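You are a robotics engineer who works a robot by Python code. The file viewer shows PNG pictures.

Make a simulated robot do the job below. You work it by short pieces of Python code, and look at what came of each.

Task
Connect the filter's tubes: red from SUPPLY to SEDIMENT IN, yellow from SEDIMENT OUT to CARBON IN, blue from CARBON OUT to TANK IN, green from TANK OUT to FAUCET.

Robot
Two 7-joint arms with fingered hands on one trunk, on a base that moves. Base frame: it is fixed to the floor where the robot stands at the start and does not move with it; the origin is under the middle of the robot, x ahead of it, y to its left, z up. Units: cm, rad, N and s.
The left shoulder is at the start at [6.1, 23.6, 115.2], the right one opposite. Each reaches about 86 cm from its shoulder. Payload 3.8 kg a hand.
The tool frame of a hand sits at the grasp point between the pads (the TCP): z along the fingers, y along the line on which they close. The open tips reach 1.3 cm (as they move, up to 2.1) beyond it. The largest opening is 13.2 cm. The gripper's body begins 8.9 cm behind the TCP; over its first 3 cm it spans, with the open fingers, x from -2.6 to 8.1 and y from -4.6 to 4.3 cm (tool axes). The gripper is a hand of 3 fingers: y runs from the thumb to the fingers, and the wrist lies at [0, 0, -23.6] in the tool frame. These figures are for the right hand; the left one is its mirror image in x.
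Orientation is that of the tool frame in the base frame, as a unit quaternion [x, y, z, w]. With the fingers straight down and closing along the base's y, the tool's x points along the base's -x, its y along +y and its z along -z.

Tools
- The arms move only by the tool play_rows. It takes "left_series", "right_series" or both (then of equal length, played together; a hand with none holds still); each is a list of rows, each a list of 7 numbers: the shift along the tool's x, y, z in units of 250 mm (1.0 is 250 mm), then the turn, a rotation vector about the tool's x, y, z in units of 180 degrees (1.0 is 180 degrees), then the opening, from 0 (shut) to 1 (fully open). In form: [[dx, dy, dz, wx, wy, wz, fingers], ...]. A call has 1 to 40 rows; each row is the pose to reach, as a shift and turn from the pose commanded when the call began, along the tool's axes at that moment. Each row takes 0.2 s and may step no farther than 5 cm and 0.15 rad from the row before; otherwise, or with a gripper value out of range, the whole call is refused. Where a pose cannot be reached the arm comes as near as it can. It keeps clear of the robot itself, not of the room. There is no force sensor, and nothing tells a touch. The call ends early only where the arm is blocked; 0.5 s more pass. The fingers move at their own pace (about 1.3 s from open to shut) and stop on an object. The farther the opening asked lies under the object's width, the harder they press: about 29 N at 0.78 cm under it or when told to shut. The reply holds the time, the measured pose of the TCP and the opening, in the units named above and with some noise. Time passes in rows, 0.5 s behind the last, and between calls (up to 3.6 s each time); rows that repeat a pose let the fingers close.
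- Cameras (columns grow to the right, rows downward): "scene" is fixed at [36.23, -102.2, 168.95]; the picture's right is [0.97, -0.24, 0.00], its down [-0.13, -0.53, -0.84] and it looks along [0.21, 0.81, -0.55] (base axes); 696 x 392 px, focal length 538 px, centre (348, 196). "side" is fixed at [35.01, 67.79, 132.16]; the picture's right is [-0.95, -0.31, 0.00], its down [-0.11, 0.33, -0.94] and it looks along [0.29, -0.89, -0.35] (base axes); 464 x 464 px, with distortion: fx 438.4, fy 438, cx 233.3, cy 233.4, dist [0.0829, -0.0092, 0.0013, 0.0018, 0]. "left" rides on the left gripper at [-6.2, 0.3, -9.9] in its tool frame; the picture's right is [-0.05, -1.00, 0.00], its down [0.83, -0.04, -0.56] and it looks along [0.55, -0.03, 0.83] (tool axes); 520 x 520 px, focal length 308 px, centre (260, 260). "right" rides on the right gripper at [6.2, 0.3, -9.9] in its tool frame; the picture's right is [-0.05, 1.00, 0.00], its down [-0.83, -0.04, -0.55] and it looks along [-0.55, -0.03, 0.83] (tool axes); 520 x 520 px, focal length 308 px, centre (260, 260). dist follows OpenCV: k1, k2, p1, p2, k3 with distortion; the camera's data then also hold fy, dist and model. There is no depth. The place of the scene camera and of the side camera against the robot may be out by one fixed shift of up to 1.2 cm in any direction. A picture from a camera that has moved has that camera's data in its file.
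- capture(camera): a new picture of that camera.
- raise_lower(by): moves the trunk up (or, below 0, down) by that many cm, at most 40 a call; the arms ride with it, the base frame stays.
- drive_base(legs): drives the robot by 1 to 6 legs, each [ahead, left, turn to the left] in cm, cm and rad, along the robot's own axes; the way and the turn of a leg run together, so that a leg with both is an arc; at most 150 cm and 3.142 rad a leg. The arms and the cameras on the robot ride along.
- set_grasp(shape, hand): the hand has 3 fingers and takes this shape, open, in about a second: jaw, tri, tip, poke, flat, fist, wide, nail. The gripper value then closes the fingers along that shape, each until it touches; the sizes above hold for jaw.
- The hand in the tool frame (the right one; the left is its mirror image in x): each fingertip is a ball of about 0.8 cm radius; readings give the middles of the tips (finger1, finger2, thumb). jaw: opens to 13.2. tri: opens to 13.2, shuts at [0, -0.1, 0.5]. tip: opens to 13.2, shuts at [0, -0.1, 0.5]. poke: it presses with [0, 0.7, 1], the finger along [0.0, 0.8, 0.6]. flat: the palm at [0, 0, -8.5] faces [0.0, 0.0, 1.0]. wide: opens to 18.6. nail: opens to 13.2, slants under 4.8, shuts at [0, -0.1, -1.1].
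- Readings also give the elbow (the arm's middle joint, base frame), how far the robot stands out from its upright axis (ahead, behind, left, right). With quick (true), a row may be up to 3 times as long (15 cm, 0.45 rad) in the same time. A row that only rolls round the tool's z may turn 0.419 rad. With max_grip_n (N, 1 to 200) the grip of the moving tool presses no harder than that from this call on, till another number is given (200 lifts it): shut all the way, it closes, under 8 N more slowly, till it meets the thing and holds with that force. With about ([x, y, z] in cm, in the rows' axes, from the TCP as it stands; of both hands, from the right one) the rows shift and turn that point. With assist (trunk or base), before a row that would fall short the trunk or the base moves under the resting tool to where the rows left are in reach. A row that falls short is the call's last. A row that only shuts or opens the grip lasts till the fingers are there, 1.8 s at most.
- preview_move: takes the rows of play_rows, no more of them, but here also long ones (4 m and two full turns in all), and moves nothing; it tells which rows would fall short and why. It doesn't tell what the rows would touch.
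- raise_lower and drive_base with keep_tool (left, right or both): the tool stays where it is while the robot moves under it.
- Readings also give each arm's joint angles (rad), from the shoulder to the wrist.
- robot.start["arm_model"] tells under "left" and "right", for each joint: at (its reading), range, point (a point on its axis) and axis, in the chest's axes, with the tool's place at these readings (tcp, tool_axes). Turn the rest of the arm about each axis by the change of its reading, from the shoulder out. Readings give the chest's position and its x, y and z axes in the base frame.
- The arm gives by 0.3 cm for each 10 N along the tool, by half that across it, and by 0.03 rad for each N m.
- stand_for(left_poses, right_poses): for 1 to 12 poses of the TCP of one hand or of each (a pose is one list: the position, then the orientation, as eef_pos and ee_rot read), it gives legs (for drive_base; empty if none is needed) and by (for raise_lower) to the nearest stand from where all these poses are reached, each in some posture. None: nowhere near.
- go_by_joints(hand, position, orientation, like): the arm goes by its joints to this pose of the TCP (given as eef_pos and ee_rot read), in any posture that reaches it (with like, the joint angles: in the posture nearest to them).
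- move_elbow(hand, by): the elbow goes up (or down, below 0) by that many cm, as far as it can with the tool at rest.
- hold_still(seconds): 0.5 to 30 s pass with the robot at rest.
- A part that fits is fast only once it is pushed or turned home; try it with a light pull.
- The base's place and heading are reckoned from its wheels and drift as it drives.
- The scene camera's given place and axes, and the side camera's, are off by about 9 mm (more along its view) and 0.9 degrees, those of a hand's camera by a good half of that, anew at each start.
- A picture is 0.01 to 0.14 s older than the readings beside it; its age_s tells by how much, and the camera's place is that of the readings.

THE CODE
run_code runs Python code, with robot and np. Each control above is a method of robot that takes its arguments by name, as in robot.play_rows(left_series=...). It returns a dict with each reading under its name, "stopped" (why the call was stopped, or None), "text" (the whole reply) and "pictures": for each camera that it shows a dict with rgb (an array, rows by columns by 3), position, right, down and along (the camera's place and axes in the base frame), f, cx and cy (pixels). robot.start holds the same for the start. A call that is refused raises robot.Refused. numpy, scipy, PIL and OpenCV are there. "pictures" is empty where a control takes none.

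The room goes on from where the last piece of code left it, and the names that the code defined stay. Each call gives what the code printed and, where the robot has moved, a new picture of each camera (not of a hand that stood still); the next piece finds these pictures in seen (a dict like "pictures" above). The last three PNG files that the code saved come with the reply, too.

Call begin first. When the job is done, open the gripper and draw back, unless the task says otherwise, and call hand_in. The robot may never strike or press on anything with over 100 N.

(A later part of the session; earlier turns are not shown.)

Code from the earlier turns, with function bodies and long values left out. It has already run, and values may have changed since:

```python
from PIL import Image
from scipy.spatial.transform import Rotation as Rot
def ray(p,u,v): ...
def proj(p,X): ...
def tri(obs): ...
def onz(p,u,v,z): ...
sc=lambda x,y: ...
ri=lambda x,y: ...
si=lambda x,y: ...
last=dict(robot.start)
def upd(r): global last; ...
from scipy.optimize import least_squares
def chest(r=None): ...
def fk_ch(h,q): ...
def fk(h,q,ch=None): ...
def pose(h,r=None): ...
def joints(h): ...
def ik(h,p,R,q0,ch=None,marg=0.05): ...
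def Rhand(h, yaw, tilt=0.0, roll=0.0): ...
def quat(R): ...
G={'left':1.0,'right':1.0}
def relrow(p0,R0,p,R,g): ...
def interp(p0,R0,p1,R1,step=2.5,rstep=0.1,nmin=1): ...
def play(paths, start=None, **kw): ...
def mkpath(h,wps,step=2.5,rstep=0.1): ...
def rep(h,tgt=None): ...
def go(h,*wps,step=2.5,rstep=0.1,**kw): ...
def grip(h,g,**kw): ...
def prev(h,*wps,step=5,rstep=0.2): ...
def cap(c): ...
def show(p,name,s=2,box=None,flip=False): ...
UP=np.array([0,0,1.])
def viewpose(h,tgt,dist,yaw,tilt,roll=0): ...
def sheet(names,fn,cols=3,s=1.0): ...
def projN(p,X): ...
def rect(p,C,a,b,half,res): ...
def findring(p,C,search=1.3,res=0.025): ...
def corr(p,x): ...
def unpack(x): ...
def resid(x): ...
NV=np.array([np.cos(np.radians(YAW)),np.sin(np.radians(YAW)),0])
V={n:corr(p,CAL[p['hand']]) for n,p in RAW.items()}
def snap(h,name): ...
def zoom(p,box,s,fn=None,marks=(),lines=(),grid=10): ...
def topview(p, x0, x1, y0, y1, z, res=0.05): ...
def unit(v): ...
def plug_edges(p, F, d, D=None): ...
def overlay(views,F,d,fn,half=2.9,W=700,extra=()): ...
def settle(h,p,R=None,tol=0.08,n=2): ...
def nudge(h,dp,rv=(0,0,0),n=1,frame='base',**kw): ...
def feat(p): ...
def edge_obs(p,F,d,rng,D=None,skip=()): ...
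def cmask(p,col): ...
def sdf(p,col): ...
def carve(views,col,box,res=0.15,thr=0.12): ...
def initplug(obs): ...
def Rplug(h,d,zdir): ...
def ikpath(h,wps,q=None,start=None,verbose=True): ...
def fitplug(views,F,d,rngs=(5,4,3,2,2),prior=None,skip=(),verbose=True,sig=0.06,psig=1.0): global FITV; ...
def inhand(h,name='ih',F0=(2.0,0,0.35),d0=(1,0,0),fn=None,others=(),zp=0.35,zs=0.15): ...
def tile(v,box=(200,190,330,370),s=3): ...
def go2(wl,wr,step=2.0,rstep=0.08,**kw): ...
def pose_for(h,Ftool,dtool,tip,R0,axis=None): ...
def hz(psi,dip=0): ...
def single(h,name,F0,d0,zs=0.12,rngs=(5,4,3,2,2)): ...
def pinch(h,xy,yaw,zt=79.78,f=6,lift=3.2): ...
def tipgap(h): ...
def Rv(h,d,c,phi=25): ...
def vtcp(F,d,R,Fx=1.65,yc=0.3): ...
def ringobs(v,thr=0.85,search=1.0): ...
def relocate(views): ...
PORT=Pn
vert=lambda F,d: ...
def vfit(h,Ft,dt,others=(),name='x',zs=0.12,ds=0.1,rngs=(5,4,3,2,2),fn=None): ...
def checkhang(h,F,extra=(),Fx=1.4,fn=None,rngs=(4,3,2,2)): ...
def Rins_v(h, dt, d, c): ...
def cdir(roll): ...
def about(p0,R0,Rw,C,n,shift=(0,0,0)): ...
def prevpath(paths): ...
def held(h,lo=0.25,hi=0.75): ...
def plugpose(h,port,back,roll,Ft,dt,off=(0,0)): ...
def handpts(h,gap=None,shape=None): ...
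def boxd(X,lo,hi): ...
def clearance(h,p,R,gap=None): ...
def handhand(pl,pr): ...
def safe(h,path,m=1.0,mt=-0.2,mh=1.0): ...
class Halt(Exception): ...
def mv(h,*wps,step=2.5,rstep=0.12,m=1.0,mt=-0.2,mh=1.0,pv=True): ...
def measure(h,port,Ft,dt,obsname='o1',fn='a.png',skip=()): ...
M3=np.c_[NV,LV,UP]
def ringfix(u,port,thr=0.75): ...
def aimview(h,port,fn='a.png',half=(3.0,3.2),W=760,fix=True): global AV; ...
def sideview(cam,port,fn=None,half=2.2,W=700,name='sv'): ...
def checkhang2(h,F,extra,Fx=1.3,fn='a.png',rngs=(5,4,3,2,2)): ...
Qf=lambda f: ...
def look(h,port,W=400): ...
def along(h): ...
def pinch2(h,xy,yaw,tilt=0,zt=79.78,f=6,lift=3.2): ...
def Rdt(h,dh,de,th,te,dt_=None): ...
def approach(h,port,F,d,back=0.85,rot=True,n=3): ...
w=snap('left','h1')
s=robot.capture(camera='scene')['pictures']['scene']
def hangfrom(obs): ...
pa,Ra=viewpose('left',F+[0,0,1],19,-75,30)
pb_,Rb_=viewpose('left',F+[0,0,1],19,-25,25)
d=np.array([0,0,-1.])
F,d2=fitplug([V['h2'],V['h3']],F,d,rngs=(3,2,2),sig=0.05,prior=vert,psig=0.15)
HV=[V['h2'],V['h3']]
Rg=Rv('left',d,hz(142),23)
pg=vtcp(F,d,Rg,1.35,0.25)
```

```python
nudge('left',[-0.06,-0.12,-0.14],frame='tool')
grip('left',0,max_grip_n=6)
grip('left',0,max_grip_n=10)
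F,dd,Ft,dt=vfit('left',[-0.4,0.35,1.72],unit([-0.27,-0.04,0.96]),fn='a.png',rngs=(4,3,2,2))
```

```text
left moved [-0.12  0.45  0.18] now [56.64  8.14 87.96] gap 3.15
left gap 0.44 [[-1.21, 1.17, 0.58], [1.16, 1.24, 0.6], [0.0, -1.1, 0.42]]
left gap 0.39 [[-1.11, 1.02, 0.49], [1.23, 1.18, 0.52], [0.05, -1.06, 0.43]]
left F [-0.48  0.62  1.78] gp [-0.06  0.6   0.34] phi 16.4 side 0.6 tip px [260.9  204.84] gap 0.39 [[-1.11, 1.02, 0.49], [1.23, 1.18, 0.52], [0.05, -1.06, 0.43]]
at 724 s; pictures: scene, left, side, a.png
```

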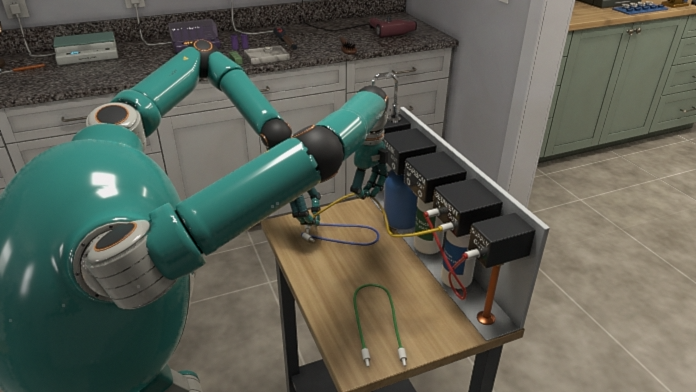

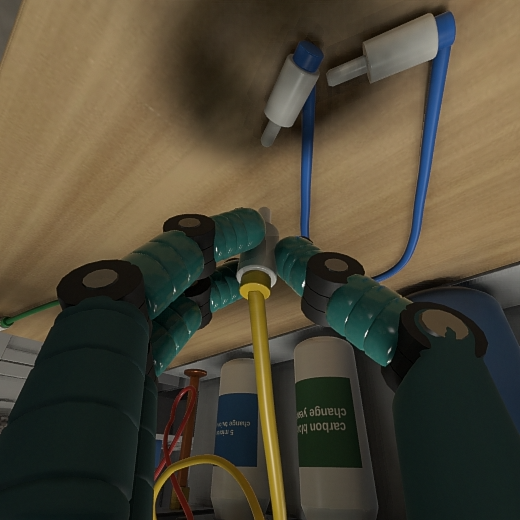

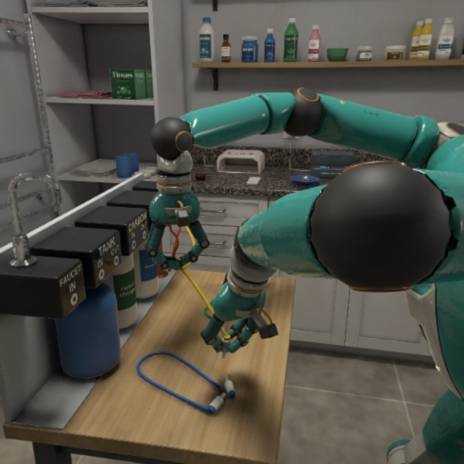

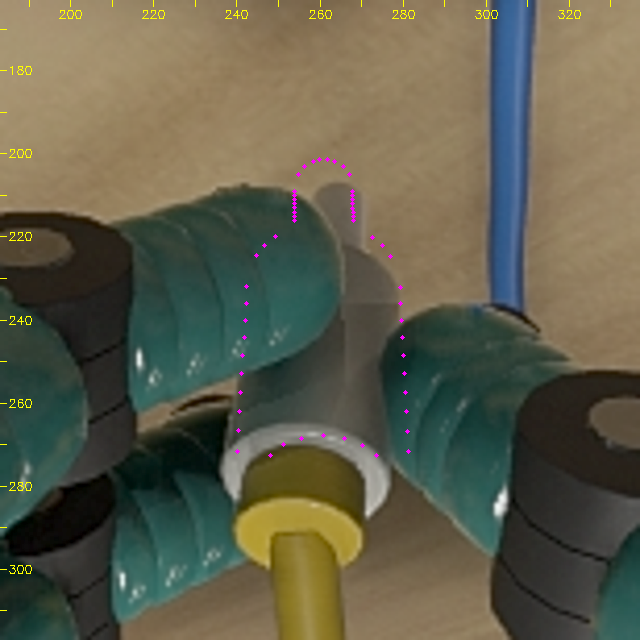

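```python
Ft=np.array([-0.35,0.5,1.72]); dt=unit([-0.24,-0.07,0.97])
St=Ft-3.0*dt
pl,Rl=pose('left'); pr,Rr=pose('right')
Qz=Rot.from_rotvec([0,0,np.radians(-33)]).as_matrix()
PL=about(pl,Rl,Qz,pr,10,shift=(0,-1.5,1)); PR=about(pr,Rr,Qz,pr,10,shift=(0,-1.5,1))
ikpath('right',[PR[-1]]); print(clearance('right',*PR[-1],0.3))
S=PL[-1][0]+PL[-1][1]@St; print(S)
R2=Rdt('left',20,25,-65,-10); 
P2=about(*PL[-1],R2@PL[-1][1].T,S,14)
pb,Rb=plugpose('left','CARB IN',3.0,-20,Ft,dt)
WL=[([66,8,94],Rdt('left',15,5,-75,30)),([68.5,2,100],Rdt('left',10,0,-80,55)),(pb,Rb)]
ikpath('left',[PL[-1],P2[6],P2[-1]]+WL)
print([round(handhand(w,PR[-1]),1) for w in P2[::3]],[np.round(clearance('left',*w,0.5),1) for w in P2[::6]])
```

```text
ik [68.42 -0.42 98.56] q [ 2.26  0.4  -1.83  0.94  2.18 -1.4   0.94] e 0.00 worst 0.00 elbow [ 50.98 -24.53 125.6 ] wrist [ 68.29  -0.38 122.19]
(3.000161177084228, 18.70463398913907)
[61.68 11.79 90.2 ]
  ik [62.39 11.91 88.97] q [ 1.76  1.23 -1.54  1.72  1.92 -0.96 -2.21] e 0.00 worst 0.01 elbow [ 35.51  37.03 118.45] wrist [ 59.29  20.61 110.73]
  ik [62.84 12.22 89.49] q [ 1.66  1.33 -1.51  2.16  0.9  -0.88 -1.41] e 0.00 worst 0.01 elbow [ 32.66  39.23 117.4 ] wrist [ 48.9   15.84 108.23]
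  ik [62.95 12.45 90.2 ] q [ 1.42  1.18 -1.51  2.33 -0.   -1.35 -1.04] e 0.00 worst 0.01 elbow [ 34.06  38.18 110.19] wrist [ 41.68  10.96 100.4 ]
  ik [66.  8. 94.] q [ 1.67  1.   -1.73  2.26 -0.08 -1.52 -1.66] e 0.00 worst 0.01 elbow [ 39.96  32.96 113.03] wrist [ 43.29   6.11 100.27]
  ik [ 68.5   2.  100. ] q [ 1.92  0.83 -1.76  2.18  0.15 -1.59 -2.07] e 0.00 worst 0.01 elbow [ 43.86  26.72 118.63] wrist [ 45.64  -0.16 105.61]
  ik [ 71.6   -1.59 100.84] q [ 2.02  0.7  -1.79  2.01  0.29 -1.55 -2.3 ] e 0.00 worst 0.01 elbow [ 45.58  21.89 120.58] wrist [ 48.89  -4.42 106.73]
[9.0, 10.3, 11.4, 12.7, 13.4] [array([9.6, 7.1]), array([11.3,  7.2]), array([12.,  7.])]
at 724 s; pictures: none, as the robot has not moved
```

```python
R2=Rdt('left',20,22,-65,8); P2=about(*PL[-1],R2@PL[-1][1].T,S,14)
play({'left':PL,'right':PR}); print(last['left_finger_gap'],last['left_fingertips'])
play({'left':P2}); print(last['left_finger_gap'],last['left_fingertips'],joints('left'),pose('left')[0],P2[-1][0])
v=snap('left','x'); zoom(v,(190,170,320,310),5,'a.png'); print(held('left'))
```

```text
0.4 [[-1.11, 1.02, 0.49], [1.23, 1.18, 0.52], [0.05, -1.06, 0.43]]
0.33 [[-1.11, 1.02, 0.49], [1.23, 1.18, 0.52], [0.05, -1.06, 0.43]] [ 1.66  1.15 -1.78  2.33  0.04 -1.37 -1.17] [63.09 12.16 90.38] [63.02 12.28 90.3 ]
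True
at 730 s; pictures: scene, right, left, side, a.png
```

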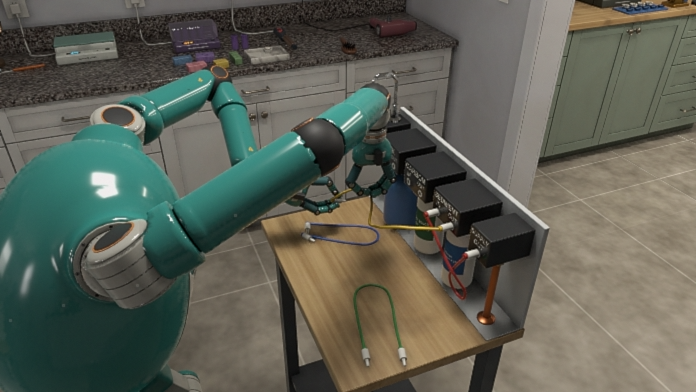

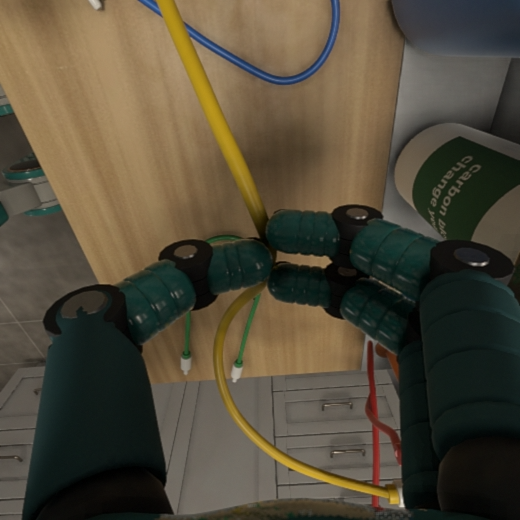

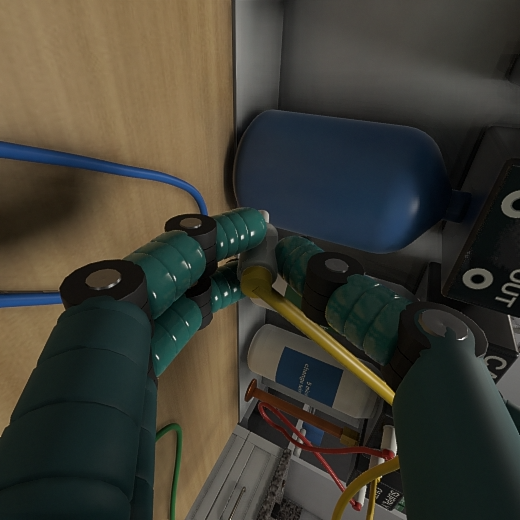

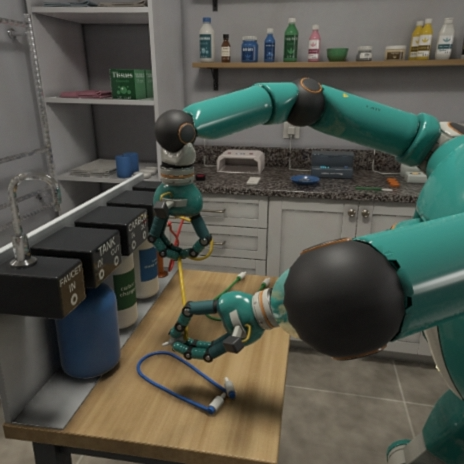

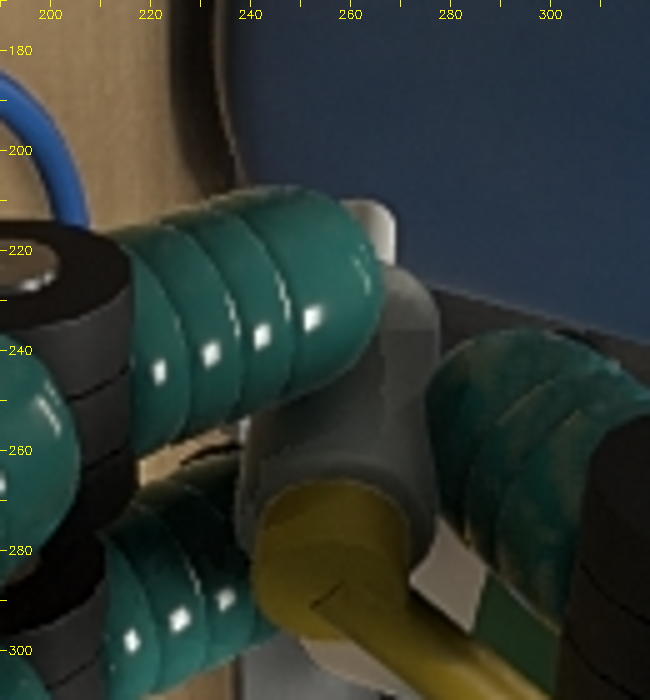

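```python
pr,Rr=pose('right')
go('right',(pr+[0.6,-1.2,-5],Rr),step=1.0)
assert held('left')
grip('right',2.5/13.2)
pr,Rr=pose('right'); go('right',(pr+[0,0,5],Rr),(pr+[-3,-4,13],Rhand('right',-40,0)))
print(last['left_finger_gap'],last['left_fingertips'])
CURP='CARB IN'
po,Ro=viewpose('right',PORT[CURP]-2.5*NV,29,71,35); print(po,clearance('right',po,Ro,7.3),handhand((pb,Rb),(po,Ro)),(po+Ro@np.array([6.2,0.3,-9.9])-PORT[CURP])@M3)
ikpath('right',[([66,-10,107],Rhand('right',20,10)),(po,Ro)])
v=snap('left','x'); zoom(v,(190,170,320,310),5,'a.png')
```

```text
right p=[69.03 -1.73 93.51] gap=0.0 q=[ 2.18  0.41 -1.87  1.    2.14 -1.29  0.96] elb=[51.69, -25.41, 123.84] err=[-0.02 -0.03 -0.02] rerr=[ 0.   -0.   -0.16]
right gap 2.39 [[1.26, 1.98, -1.11], [-1.17, 2.04, -0.99], [-0.01, -2.19, -1.13]]
right p=[ 66.08  -5.63 106.55] gap=2.4 q=[ 2.34  0.64 -1.71  1.19  2.13 -1.51  0.23] elb=[50.85, -30.95, 130.08] err=[ 0.06  0.07 -0.01] rerr=[-0.04 -0.11  0.01]
0.26 [[-1.19, 0.94, 0.53], [1.23, 1.18, 0.52], [-0.02, -0.79, 0.41]]
[ 69.48 -15.68 106.52] (4.871391009994431, 24.47301699475743) 7.30580987776704 [-15.51 -23.68  10.51]
  ik [ 66. -10. 107.] q [ 2.31  0.87 -1.61  1.55  1.92 -1.41 -0.66] e 0.00 worst 0.00 elbow [ 50.26 -38.85 130.51] wrist [ 62.14 -11.4  130.27]
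  ik [ 69.48 -15.68 106.52] q [ 1.97  1.28 -1.38  1.73  1.99 -1.01 -1.82] e 0.00 worst 0.00 elbow [ 47.33 -52.5  123.91] wrist [ 65.07 -28.5  125.88]
at 735 s; pictures: scene, right, side, a.png
```

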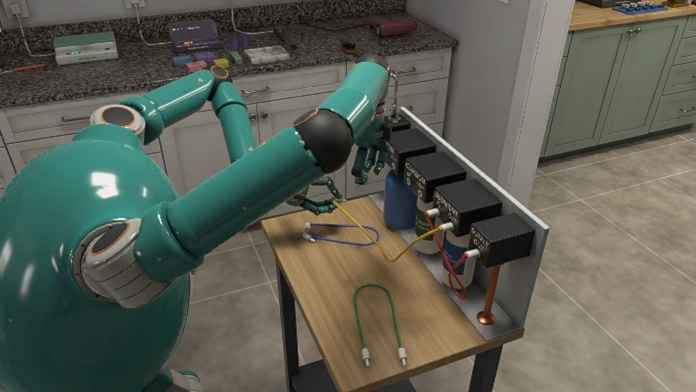

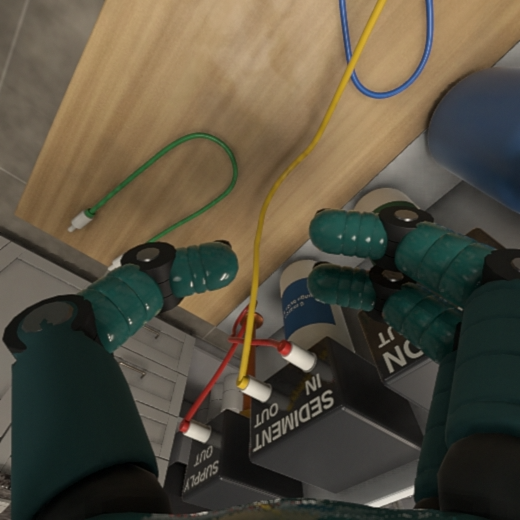

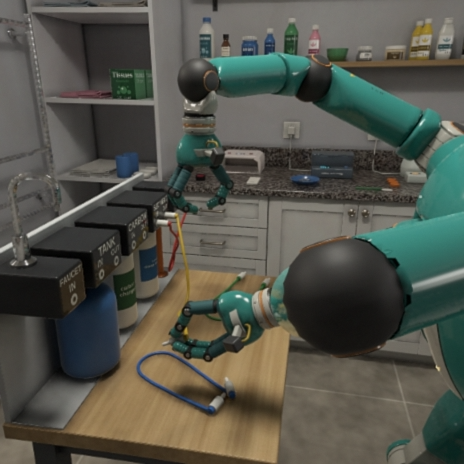

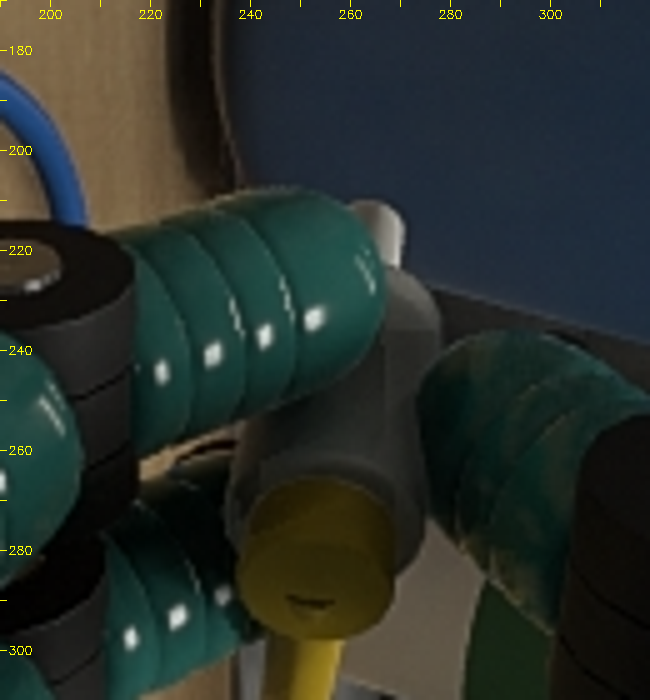

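```python
Ft=np.array([-0.35,0.5,1.72]); dt=unit([-0.17,-0.11,0.97])
pb,Rb=plugpose('left',CURP,3.0,-22,Ft,dt)
G['right']=7.3/13.2
pR_=mkpath('right',[([66,-11,108],Rhand('right',20,10)),(po,Ro)],2.5,0.12)
pL_=mkpath('left',WL[:2]+[(pb,Rb)],1.1,0.08)
n=max(len(pR_),len(pL_)); ex=lambda P:P+[P[-1]]*(n-len(P))
print(len(pR_),len(pL_),min(handhand(a,b) for a,b in zip(ex(pL_),ex(pR_))),min(clearance('right',*w)[0] for w in pR_),min(clearance('left',*w,0.5)[0] for w in pL_))
assert min(handhand(a,b) for a,b in zip(ex(pL_),ex(pR_)))>2
play({'left':pL_,'right':pR_}); print(joints('left'),pose('left')[0]-pb)
F,d,Ft2,dt2=measure('left',CURP,Ft,dt); print(Ft2,dt2)
```

```text
18 21 5.332537176085922 4.871391009994431 4.748199193407992
[ 2.12  0.6  -1.92  1.97  0.34 -1.6  -2.13] [-0.07 -0.09 -0.1 ]
ring 0.95 [-0.09  0.11]; ring 0.97 [-0.04 -0.02]; 
fit F [ 73.4   -0.99 100.21] yaw 6.4 pitch 1.9 n [14, 28] med px 0.16 off [-0.  0. -0.  0.]
tip rel port (n,l,up) [-2.85 -0.27 -0.3 ] axis left -1.6 up 1.9 gap 0.26 [[-1.19, 0.94, 0.53], [1.23, 1.18, 0.52], [-0.02, -0.79, 0.41]]
[-0.11  0.43  1.99] [-0.2  -0.15  0.97]
at 740 s; pictures: scene, right, left, side, a.png
```

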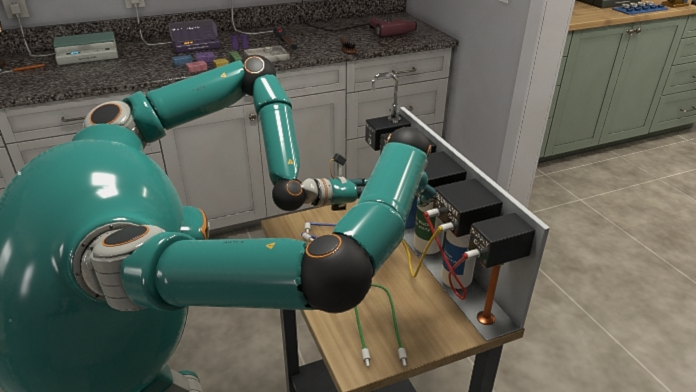

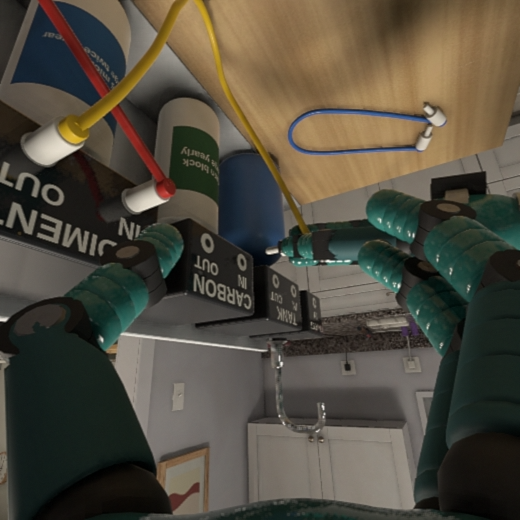

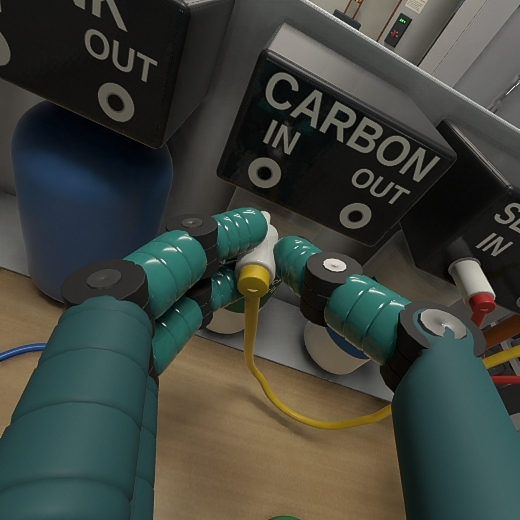

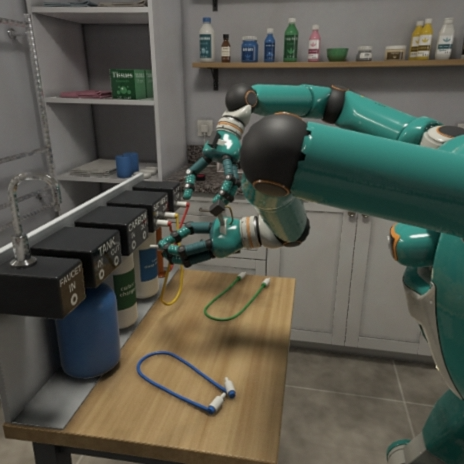

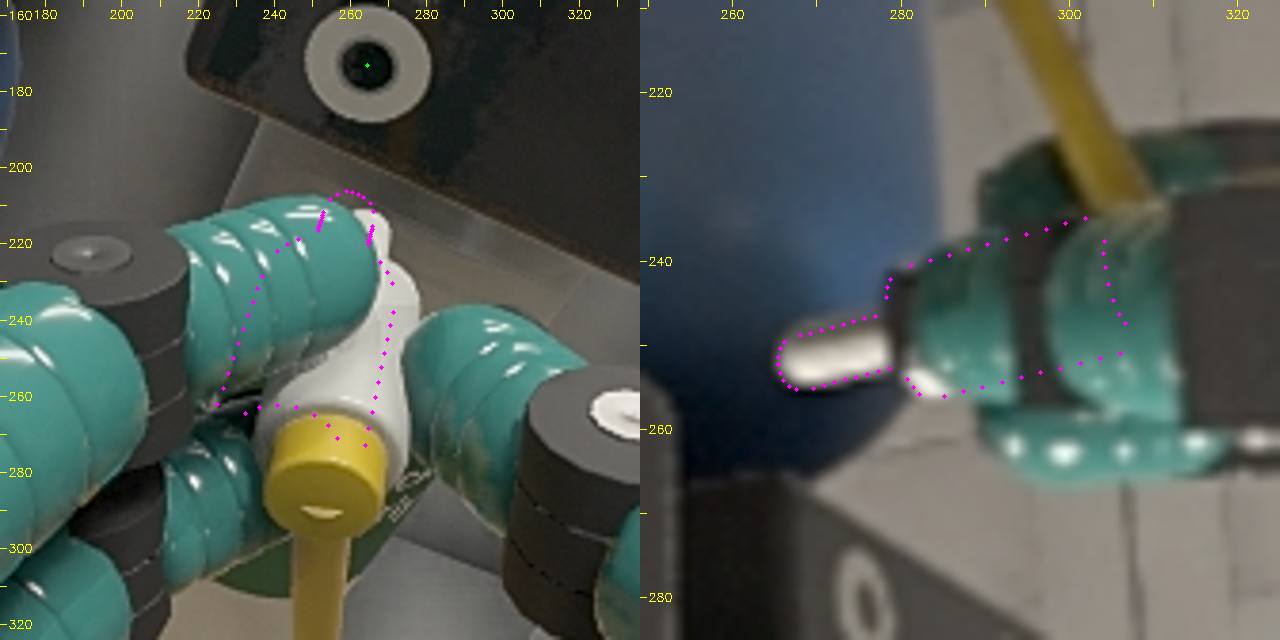

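```python
def fitman(h,port,vs,F0,d0,tip,boot,fn='a.png'):
    v,w=vs; p,R=pose(h)
    pr=lambda F,d:list((projN(v,F+1.6*d)-tip)/np.array([0.6,1.5]))+list((projN(v,F-3.05*d)-boot)/0.6)+list((d-d0)/0.15)
    F,d=fitplug([w],F0,d0,rngs=(3,2,2),sig=[0.01],psig=0.5,prior=pr)
    print('tip rel port',(F+1.6*d-PORT[port])@M3,'axis left %.1f up %.1f'%tuple(np.degrees(np.arcsin((d@M3)[1:]))),projN(v,F+1.6*d),projN(v,F-3.05*d))
    overlay([v,FITV[0]],F,d,fn,half=3.6,W=640,extra=[PORT[port]])
    return F,d,R.T@(F-p),R.T@d
vs=list(FITV)
F,d,Ft2,dt2=fitman('left',CURP,vs,F,d,np.array([263.8,214.5]),np.array([253,287.5])); print(Ft2,dt2)
```

```text
fit F [ 73.29  -1.28 100.31] yaw 9.2 pitch -1.2 n [24] med px 0.23 off [ 0. -0.]
tip rel port [-3.   -0.46 -0.28] axis left 1.2 up -1.2 [263.88 213.21] [252.99 287.52]
[-0.08  0.16  1.82] [-0.17 -0.08  0.98]
at 740 s; pictures: a.png
```

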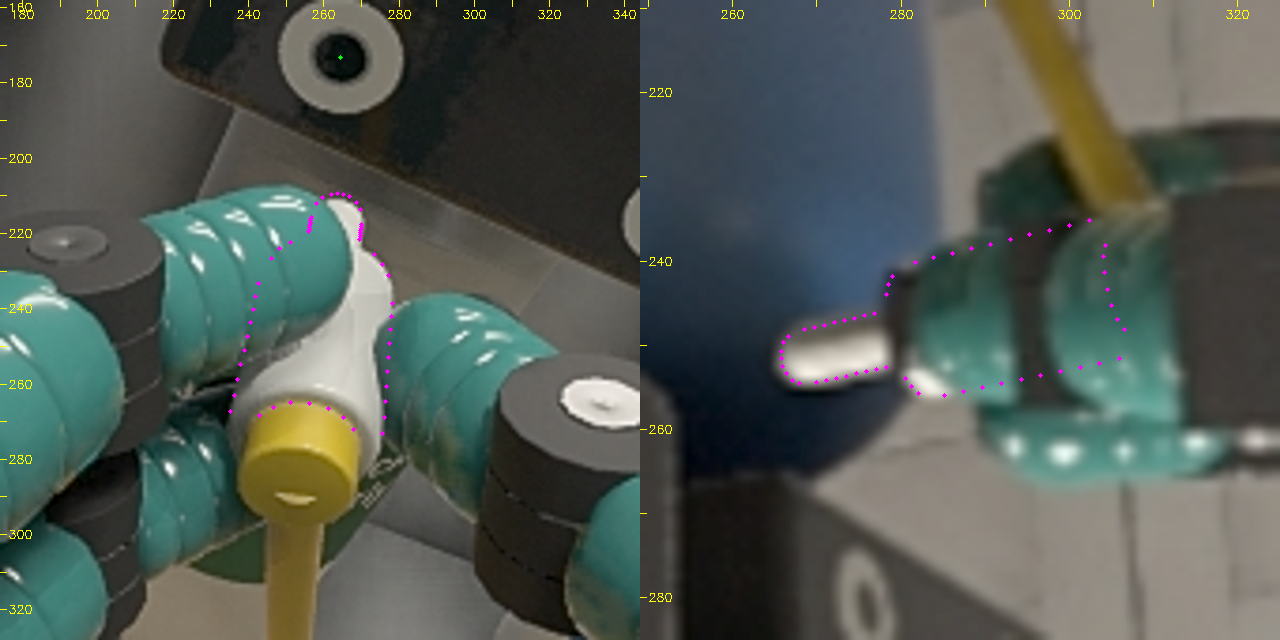

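```python
approach('left',CURP,F+0.03*UP,d,rot=False)
aimview('left',CURP)
```

```text
left moved [2.08 0.93 0.12] now [ 73.65  -0.84 100.79] gap 0.26
no ring 0.59; ring 0.96 [-0.05 -0.02]; gap 0.26 [[-1.19, 0.94, 0.53], [1.23, 1.18, 0.52], [-0.02, -0.79, 0.41]]
at 741 s; pictures: scene, left, side, a.png
```

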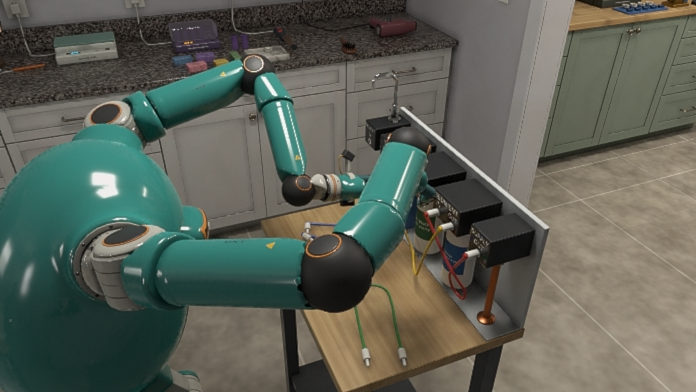

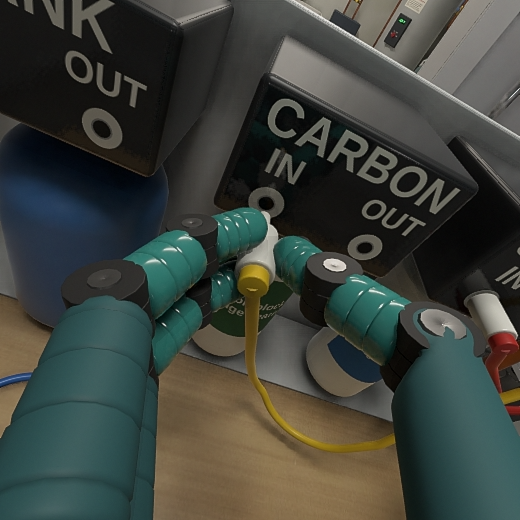

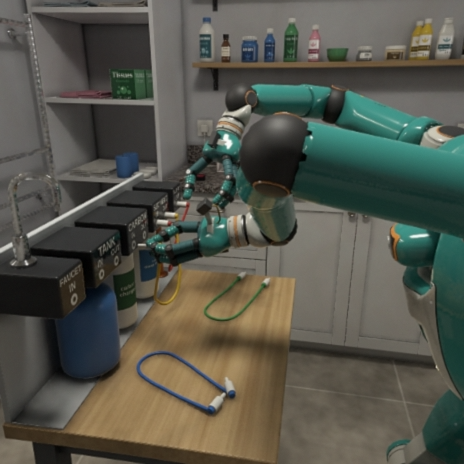

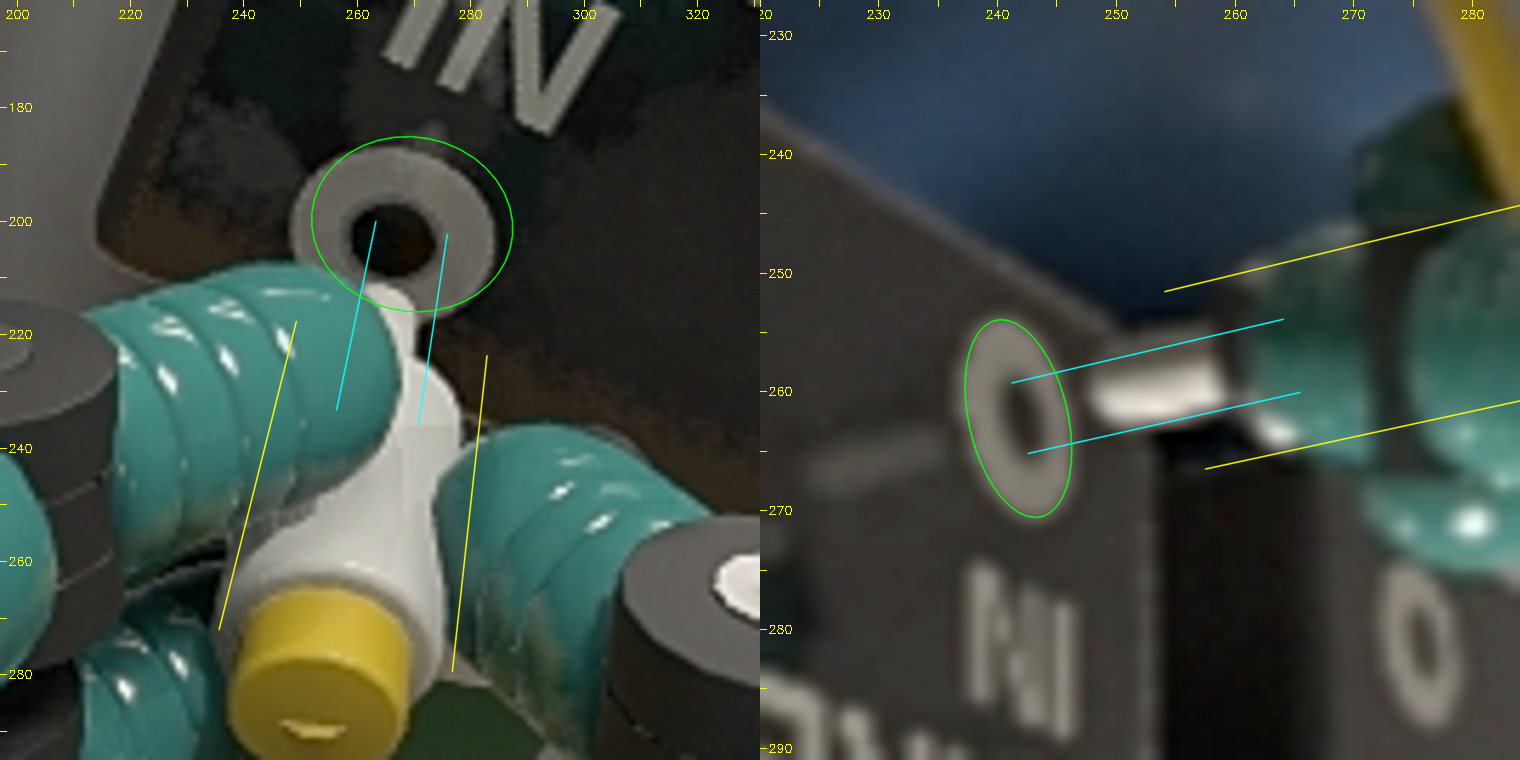

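```python
def look(h,port,W=400):
    o='left' if h=='right' else 'right'
    a=sideview(o,port,W=W); v=snap(h,'x'); 
    box=(230,175,330,275) if h=='right' else (210,190,310,290)
    b=zoom(v,box,W/100+1e-6)[:W,:W]; b=np.clip(255*(b/255.)**0.7,0,255).astype(np.uint8)
    return np.vstack([a,b])
ims=[]; a0=along('left'); print(a0)
nudge('left',1.3*NV+0.05*UP,n=3); print(along('left')); ims.append(look('left',CURP))
nudge('left',0.8*NV,n=2); print(along('left')); ims.append(look('left',CURP))
nudge('left',0.4*NV,n=1); print(along('left')); ims.append(look('left',CURP))
Image.fromarray(np.hstack(ims)).save('a.png'); print(last['left_fingertips'])
```

```text
-4.185650547655959
left moved [1.41 0.15 0.15] now [ 75.06  -0.69 100.94] gap 0.26
-2.76845465259993
left moved [ 0.62  0.04 -0.03] now [ 75.68  -0.65 100.91] gap 0.29
-2.14888016286173
left moved [-0.03 -0.05 -0.01] now [ 75.65  -0.7  100.9 ] gap 0.32
-2.185506429253777
[[-1.19, 0.94, 0.53], [1.23, 1.18, 0.52], [-0.02, -0.79, 0.41]]
at 743 s; pictures: scene, left, side, a.png
```

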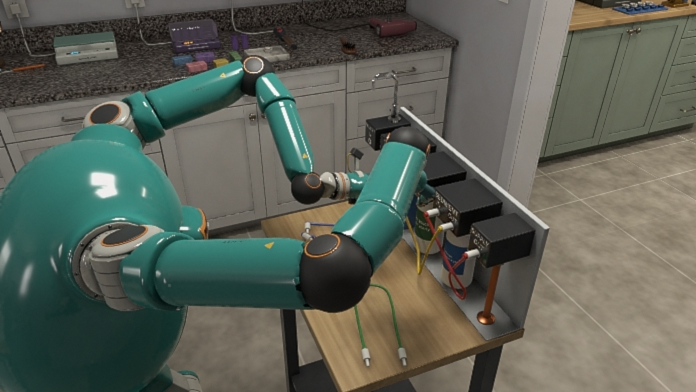

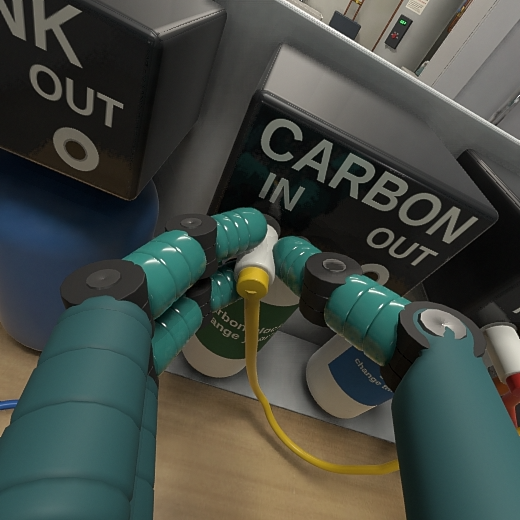

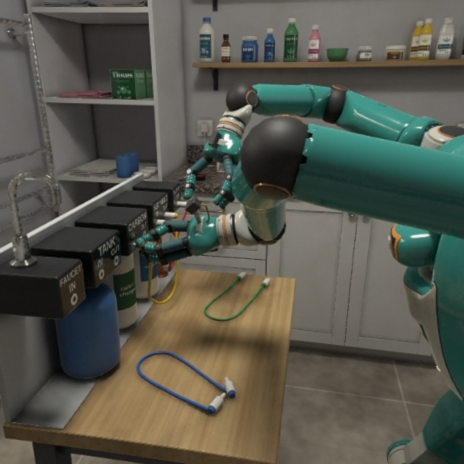

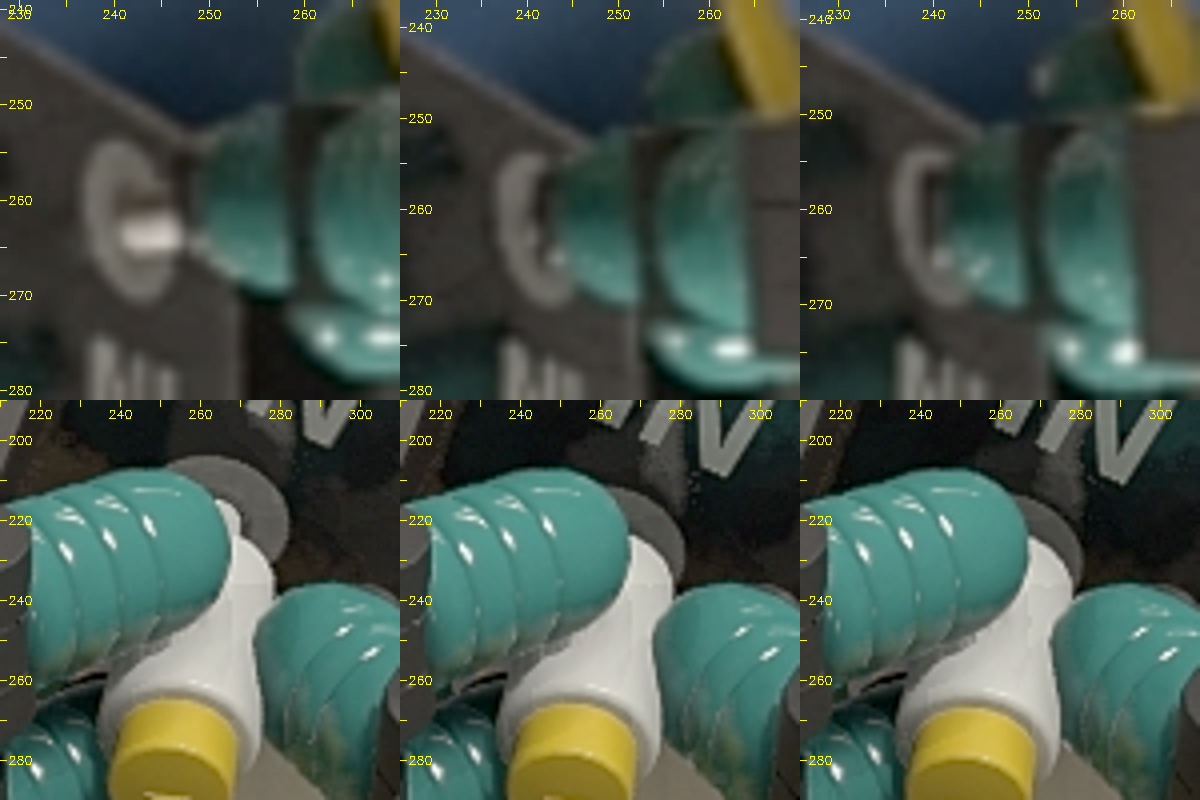

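```python
ims=[]
grip('left',0,max_grip_n=16); print(along('left'))
for s_ in (0.35,0.3,0.2):
    nudge('left',s_*NV,n=1); print(along('left')); ims.append(look('left',CURP))
Image.fromarray(np.hstack(ims)).save('a.png'); print(last['left_fingertips'])
```

```text
left gap 0.34 [[-1.19, 0.94, 0.53], [1.23, 1.18, 0.52], [0.01, -0.84, 0.43]]
-2.1530288713895045
left moved [ 0.23  0.05 -0.02] now [ 75.91  -0.63 100.87] gap 0.38
-1.9183242571368784
left moved [ 0.05 -0.05 -0.01] now [ 75.96  -0.68 100.86] gap 0.46
-1.875719184384691
left moved [0.37 0.1  0.17] now [ 76.33  -0.58 101.03] gap 0.47
-1.4954452124166802
[[-1.19, 0.99, 0.54], [1.23, 1.18, 0.52], [-0.04, -0.79, 0.3]]
at 745 s; pictures: scene, left, side, a.png
```

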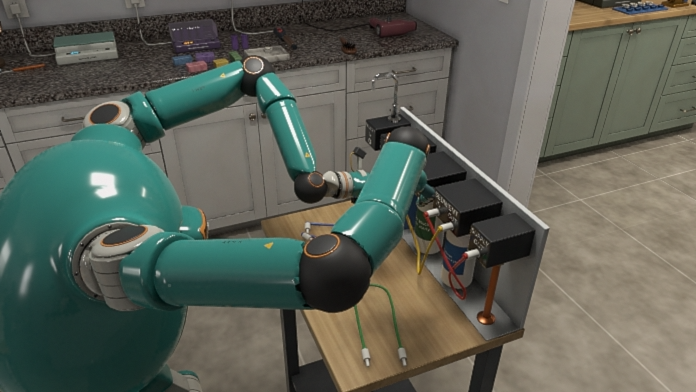

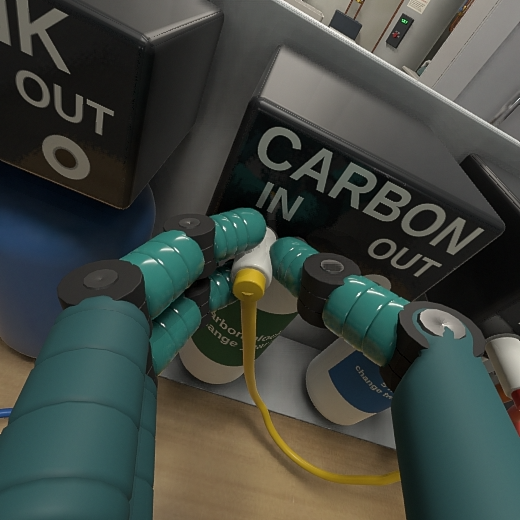

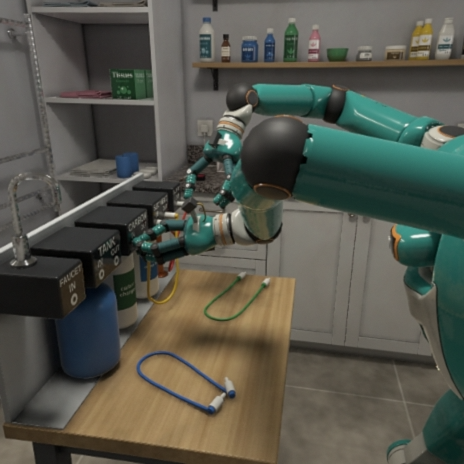

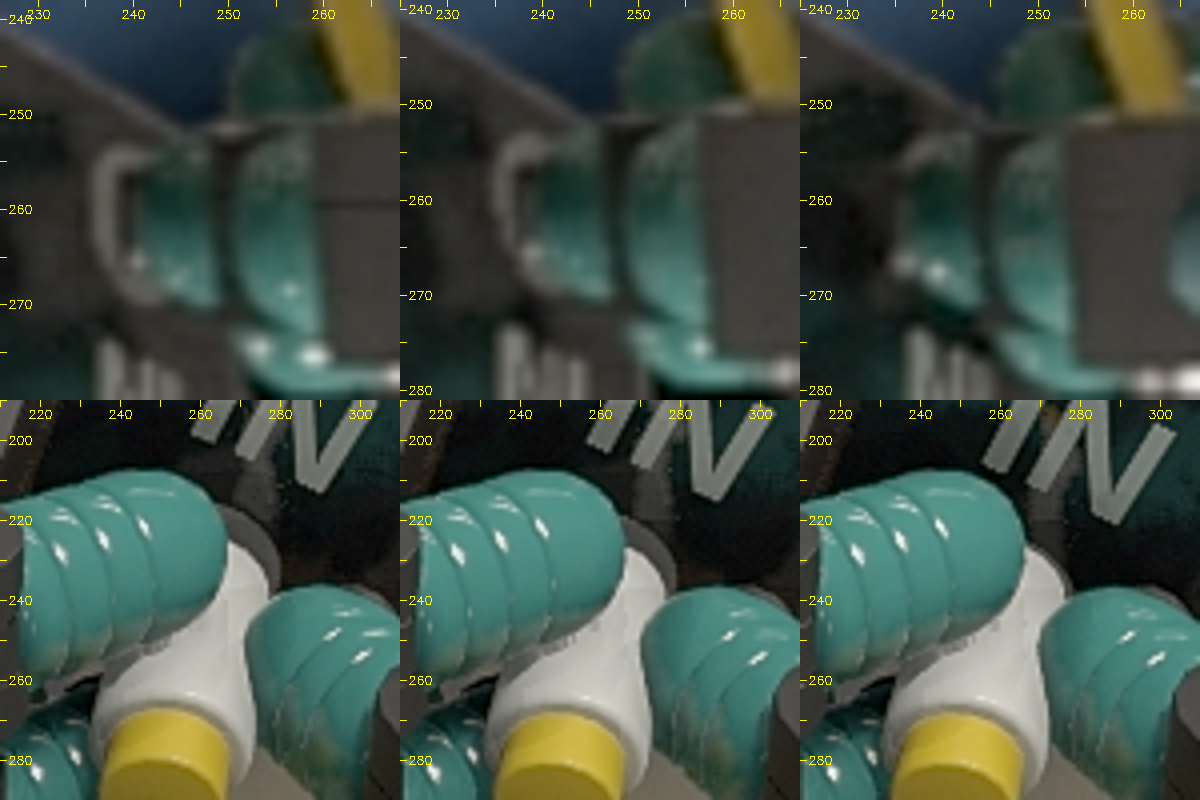

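```python
def finish(h,gap=2.4,back=0.75):
    ims=[]
    nudge(h,0.12*NV,n=1); print(along(h))
    nudge(h,-back*NV,n=1); print(along(h)); ims.append(look(h,CURP))
    nudge(h,-0.32*NV,n=1); print(along(h)); ims.append(look(h,CURP))
    nudge(h,0.25*NV,n=1); print(along(h))
    grip(h,gap/13.2,max_grip_n=6); ims.append(look(h,CURP))
    p,R=pose(h); go(h,(p-2*NV+0.6*UP,R),(p-7*NV+2.5*UP,R),step=1.2); ims.append(look(h,CURP))
    Image.fromarray(np.hstack(ims)).save('a.png')
finish('left',back=0.8)
```

```text
left moved [0. 0. 0.] now [ 76.33  -0.58 101.03] gap 0.47
-1.4954452124166802
left moved [ 0.   -0.01 -0.16] now [ 76.33  -0.59 100.87] gap 0.45
-1.4968281152592715
left moved [-0.2  -0.05  0.13] now [ 76.13  -0.64 101.  ] gap 0.41
-1.701820977332822
left moved [0. 0. 0.] now [ 76.13  -0.64 101.  ] gap 0.41
-1.701820977332822
left gap 2.59 [[-1.23, 1.96, 0.5], [1.29, 2.0, 0.44], [-0.01, -2.1, 0.43]]
left p=[ 69.42  -1.45 103.31] gap=2.38 q=[ 2.16  0.65 -1.88  2.08  0.39 -1.66 -2.14] elb=[45.57, 19.47, 124.7] err=[ 0.24  0.2  -0.21] rerr=[0. 0. 0.]
at 750 s; pictures: scene, left, side, a.png
```

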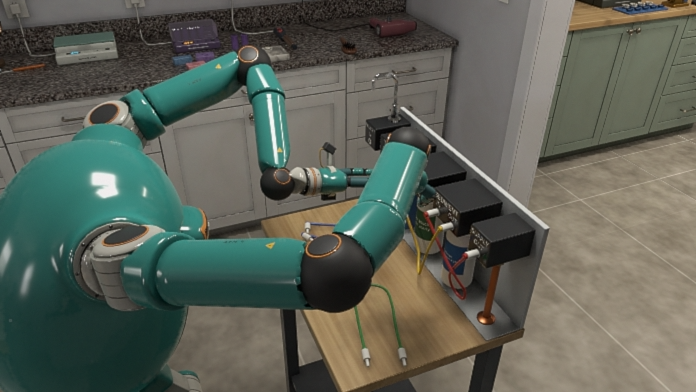

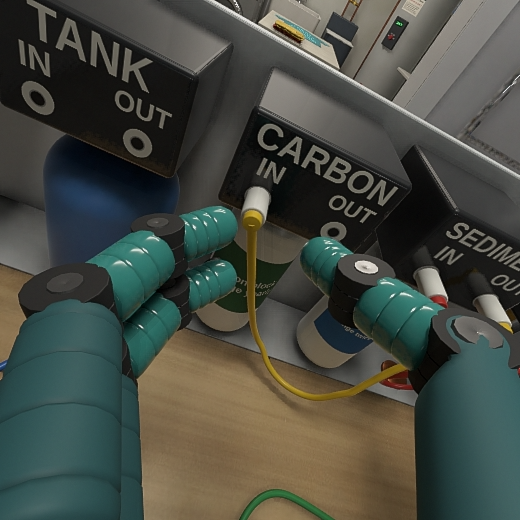

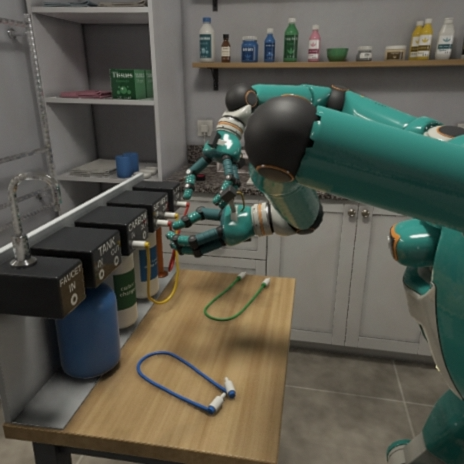

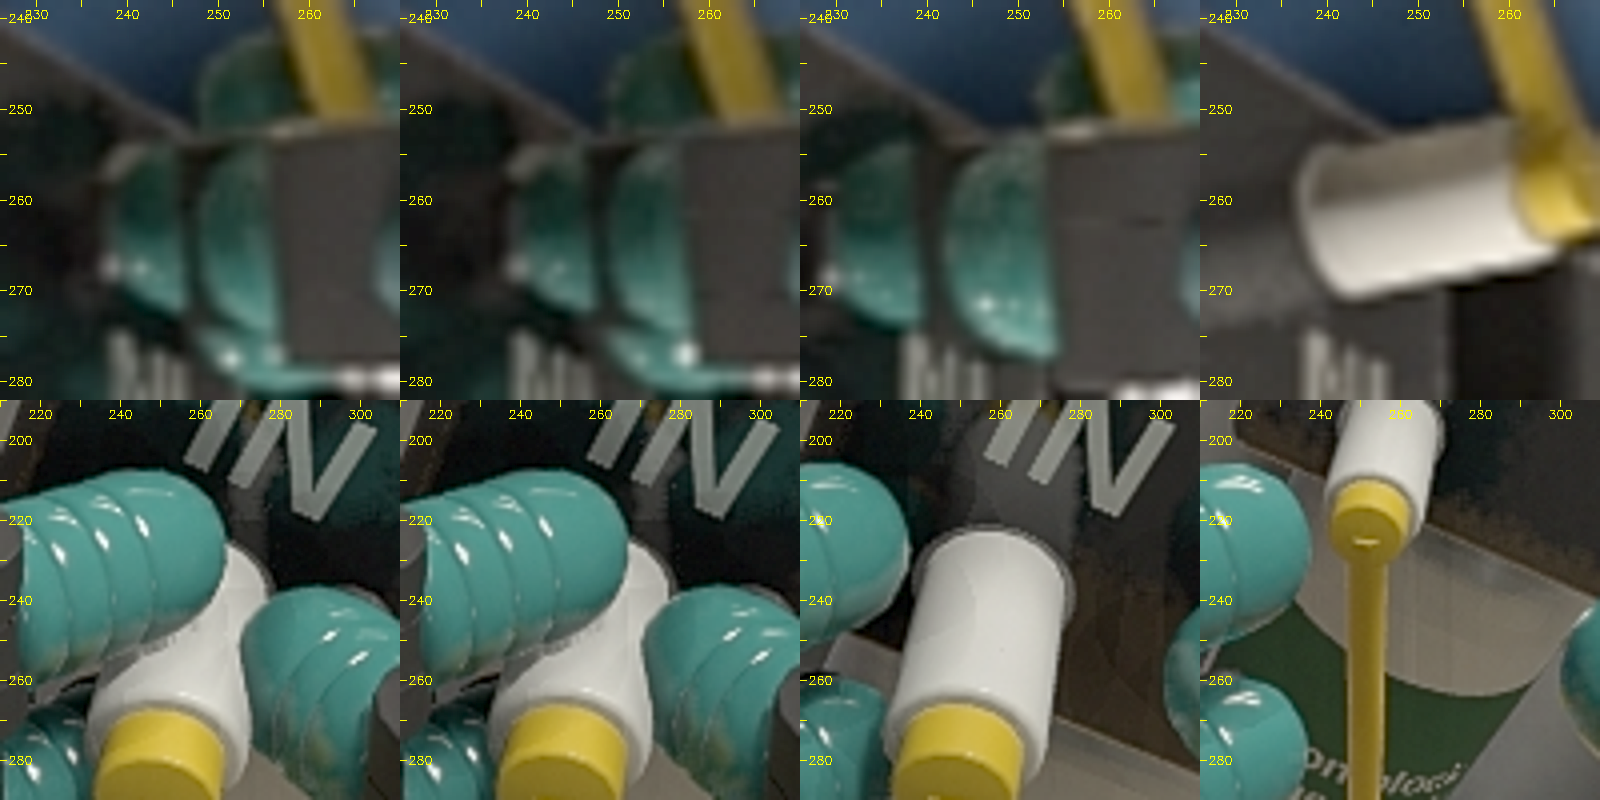

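```python
pR,RR=viewpose('right',[63,2,84],34,75,20); print(pR)
mv('right',([65,-17,105],Rhand('right',71,28)),(pR,RR))
WL=[([64,2,100],Rdt('left',15,30,-75,30)),([62,5,95],Rhand('left',-50,15)),([63,6,90],Rhand('left',-27,0))]
ikpath('left',WL)
mv('left',*WL)
upd(robot.set_grasp(shape='nail',hand='left')); G['left']=1.0
grip('left',1.9/13.2,max_grip_n=6)
mv('left',([65.2,5.6,85],Rhand('left',-27,0)),mt=-2)
v=snap('left','p1'); w=snap('right','p2')
Image.fromarray(np.hstack([topview(v,52,76,-2,20,80.3,0.03),topview(w,52,76,-2,20,80.3,0.03)])).save('b.png')
```

```text
[ 57.6  -15.38  96.91]
right [ 57.54 -15.51  97.02] err 0.18 q [ 2.    1.26 -1.52  2.13  1.74 -1.05 -1.45] gap 7.3
  ik [ 64.   2. 100.] q [ 1.98  0.93 -1.51  2.21  0.8  -1.49 -1.72] e 0.00 worst 0.00 elbow [ 42.29  28.6  121.88] wrist [ 46.04  -0.31 115.2 ]
  ik [62.  5. 95.] q [ 1.74  1.05 -1.22  1.81  1.61 -1.33 -1.43] e 0.00 worst 0.00 elbow [ 39.69  33.29 117.17] wrist [ 58.07   9.69 117.83]
  ik [63.  6. 90.] q [ 1.78  0.86 -1.34  1.57  1.61 -1.49 -1.1 ] e 0.00 worst 0.00 elbow [ 43.27  28.38 115.89] wrist [ 63.     6.01 113.64]
left [63.07  5.95 89.87] err 0.16 q [ 1.76  0.85 -1.33  1.56  1.6  -1.5  -1.1 ] gap 2.37
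left gap 1.85 [[-1.19, 1.6, -1.06], [1.16, 1.51, -1.03], [-0.01, -1.88, -1.21]]
left [65.13  5.59 84.92] err 0.11 q [ 1.72  0.77 -1.38  1.43  1.56 -1.42 -1.16] gap 1.85
at 762 s; pictures: scene, right, left, side, b.png
```

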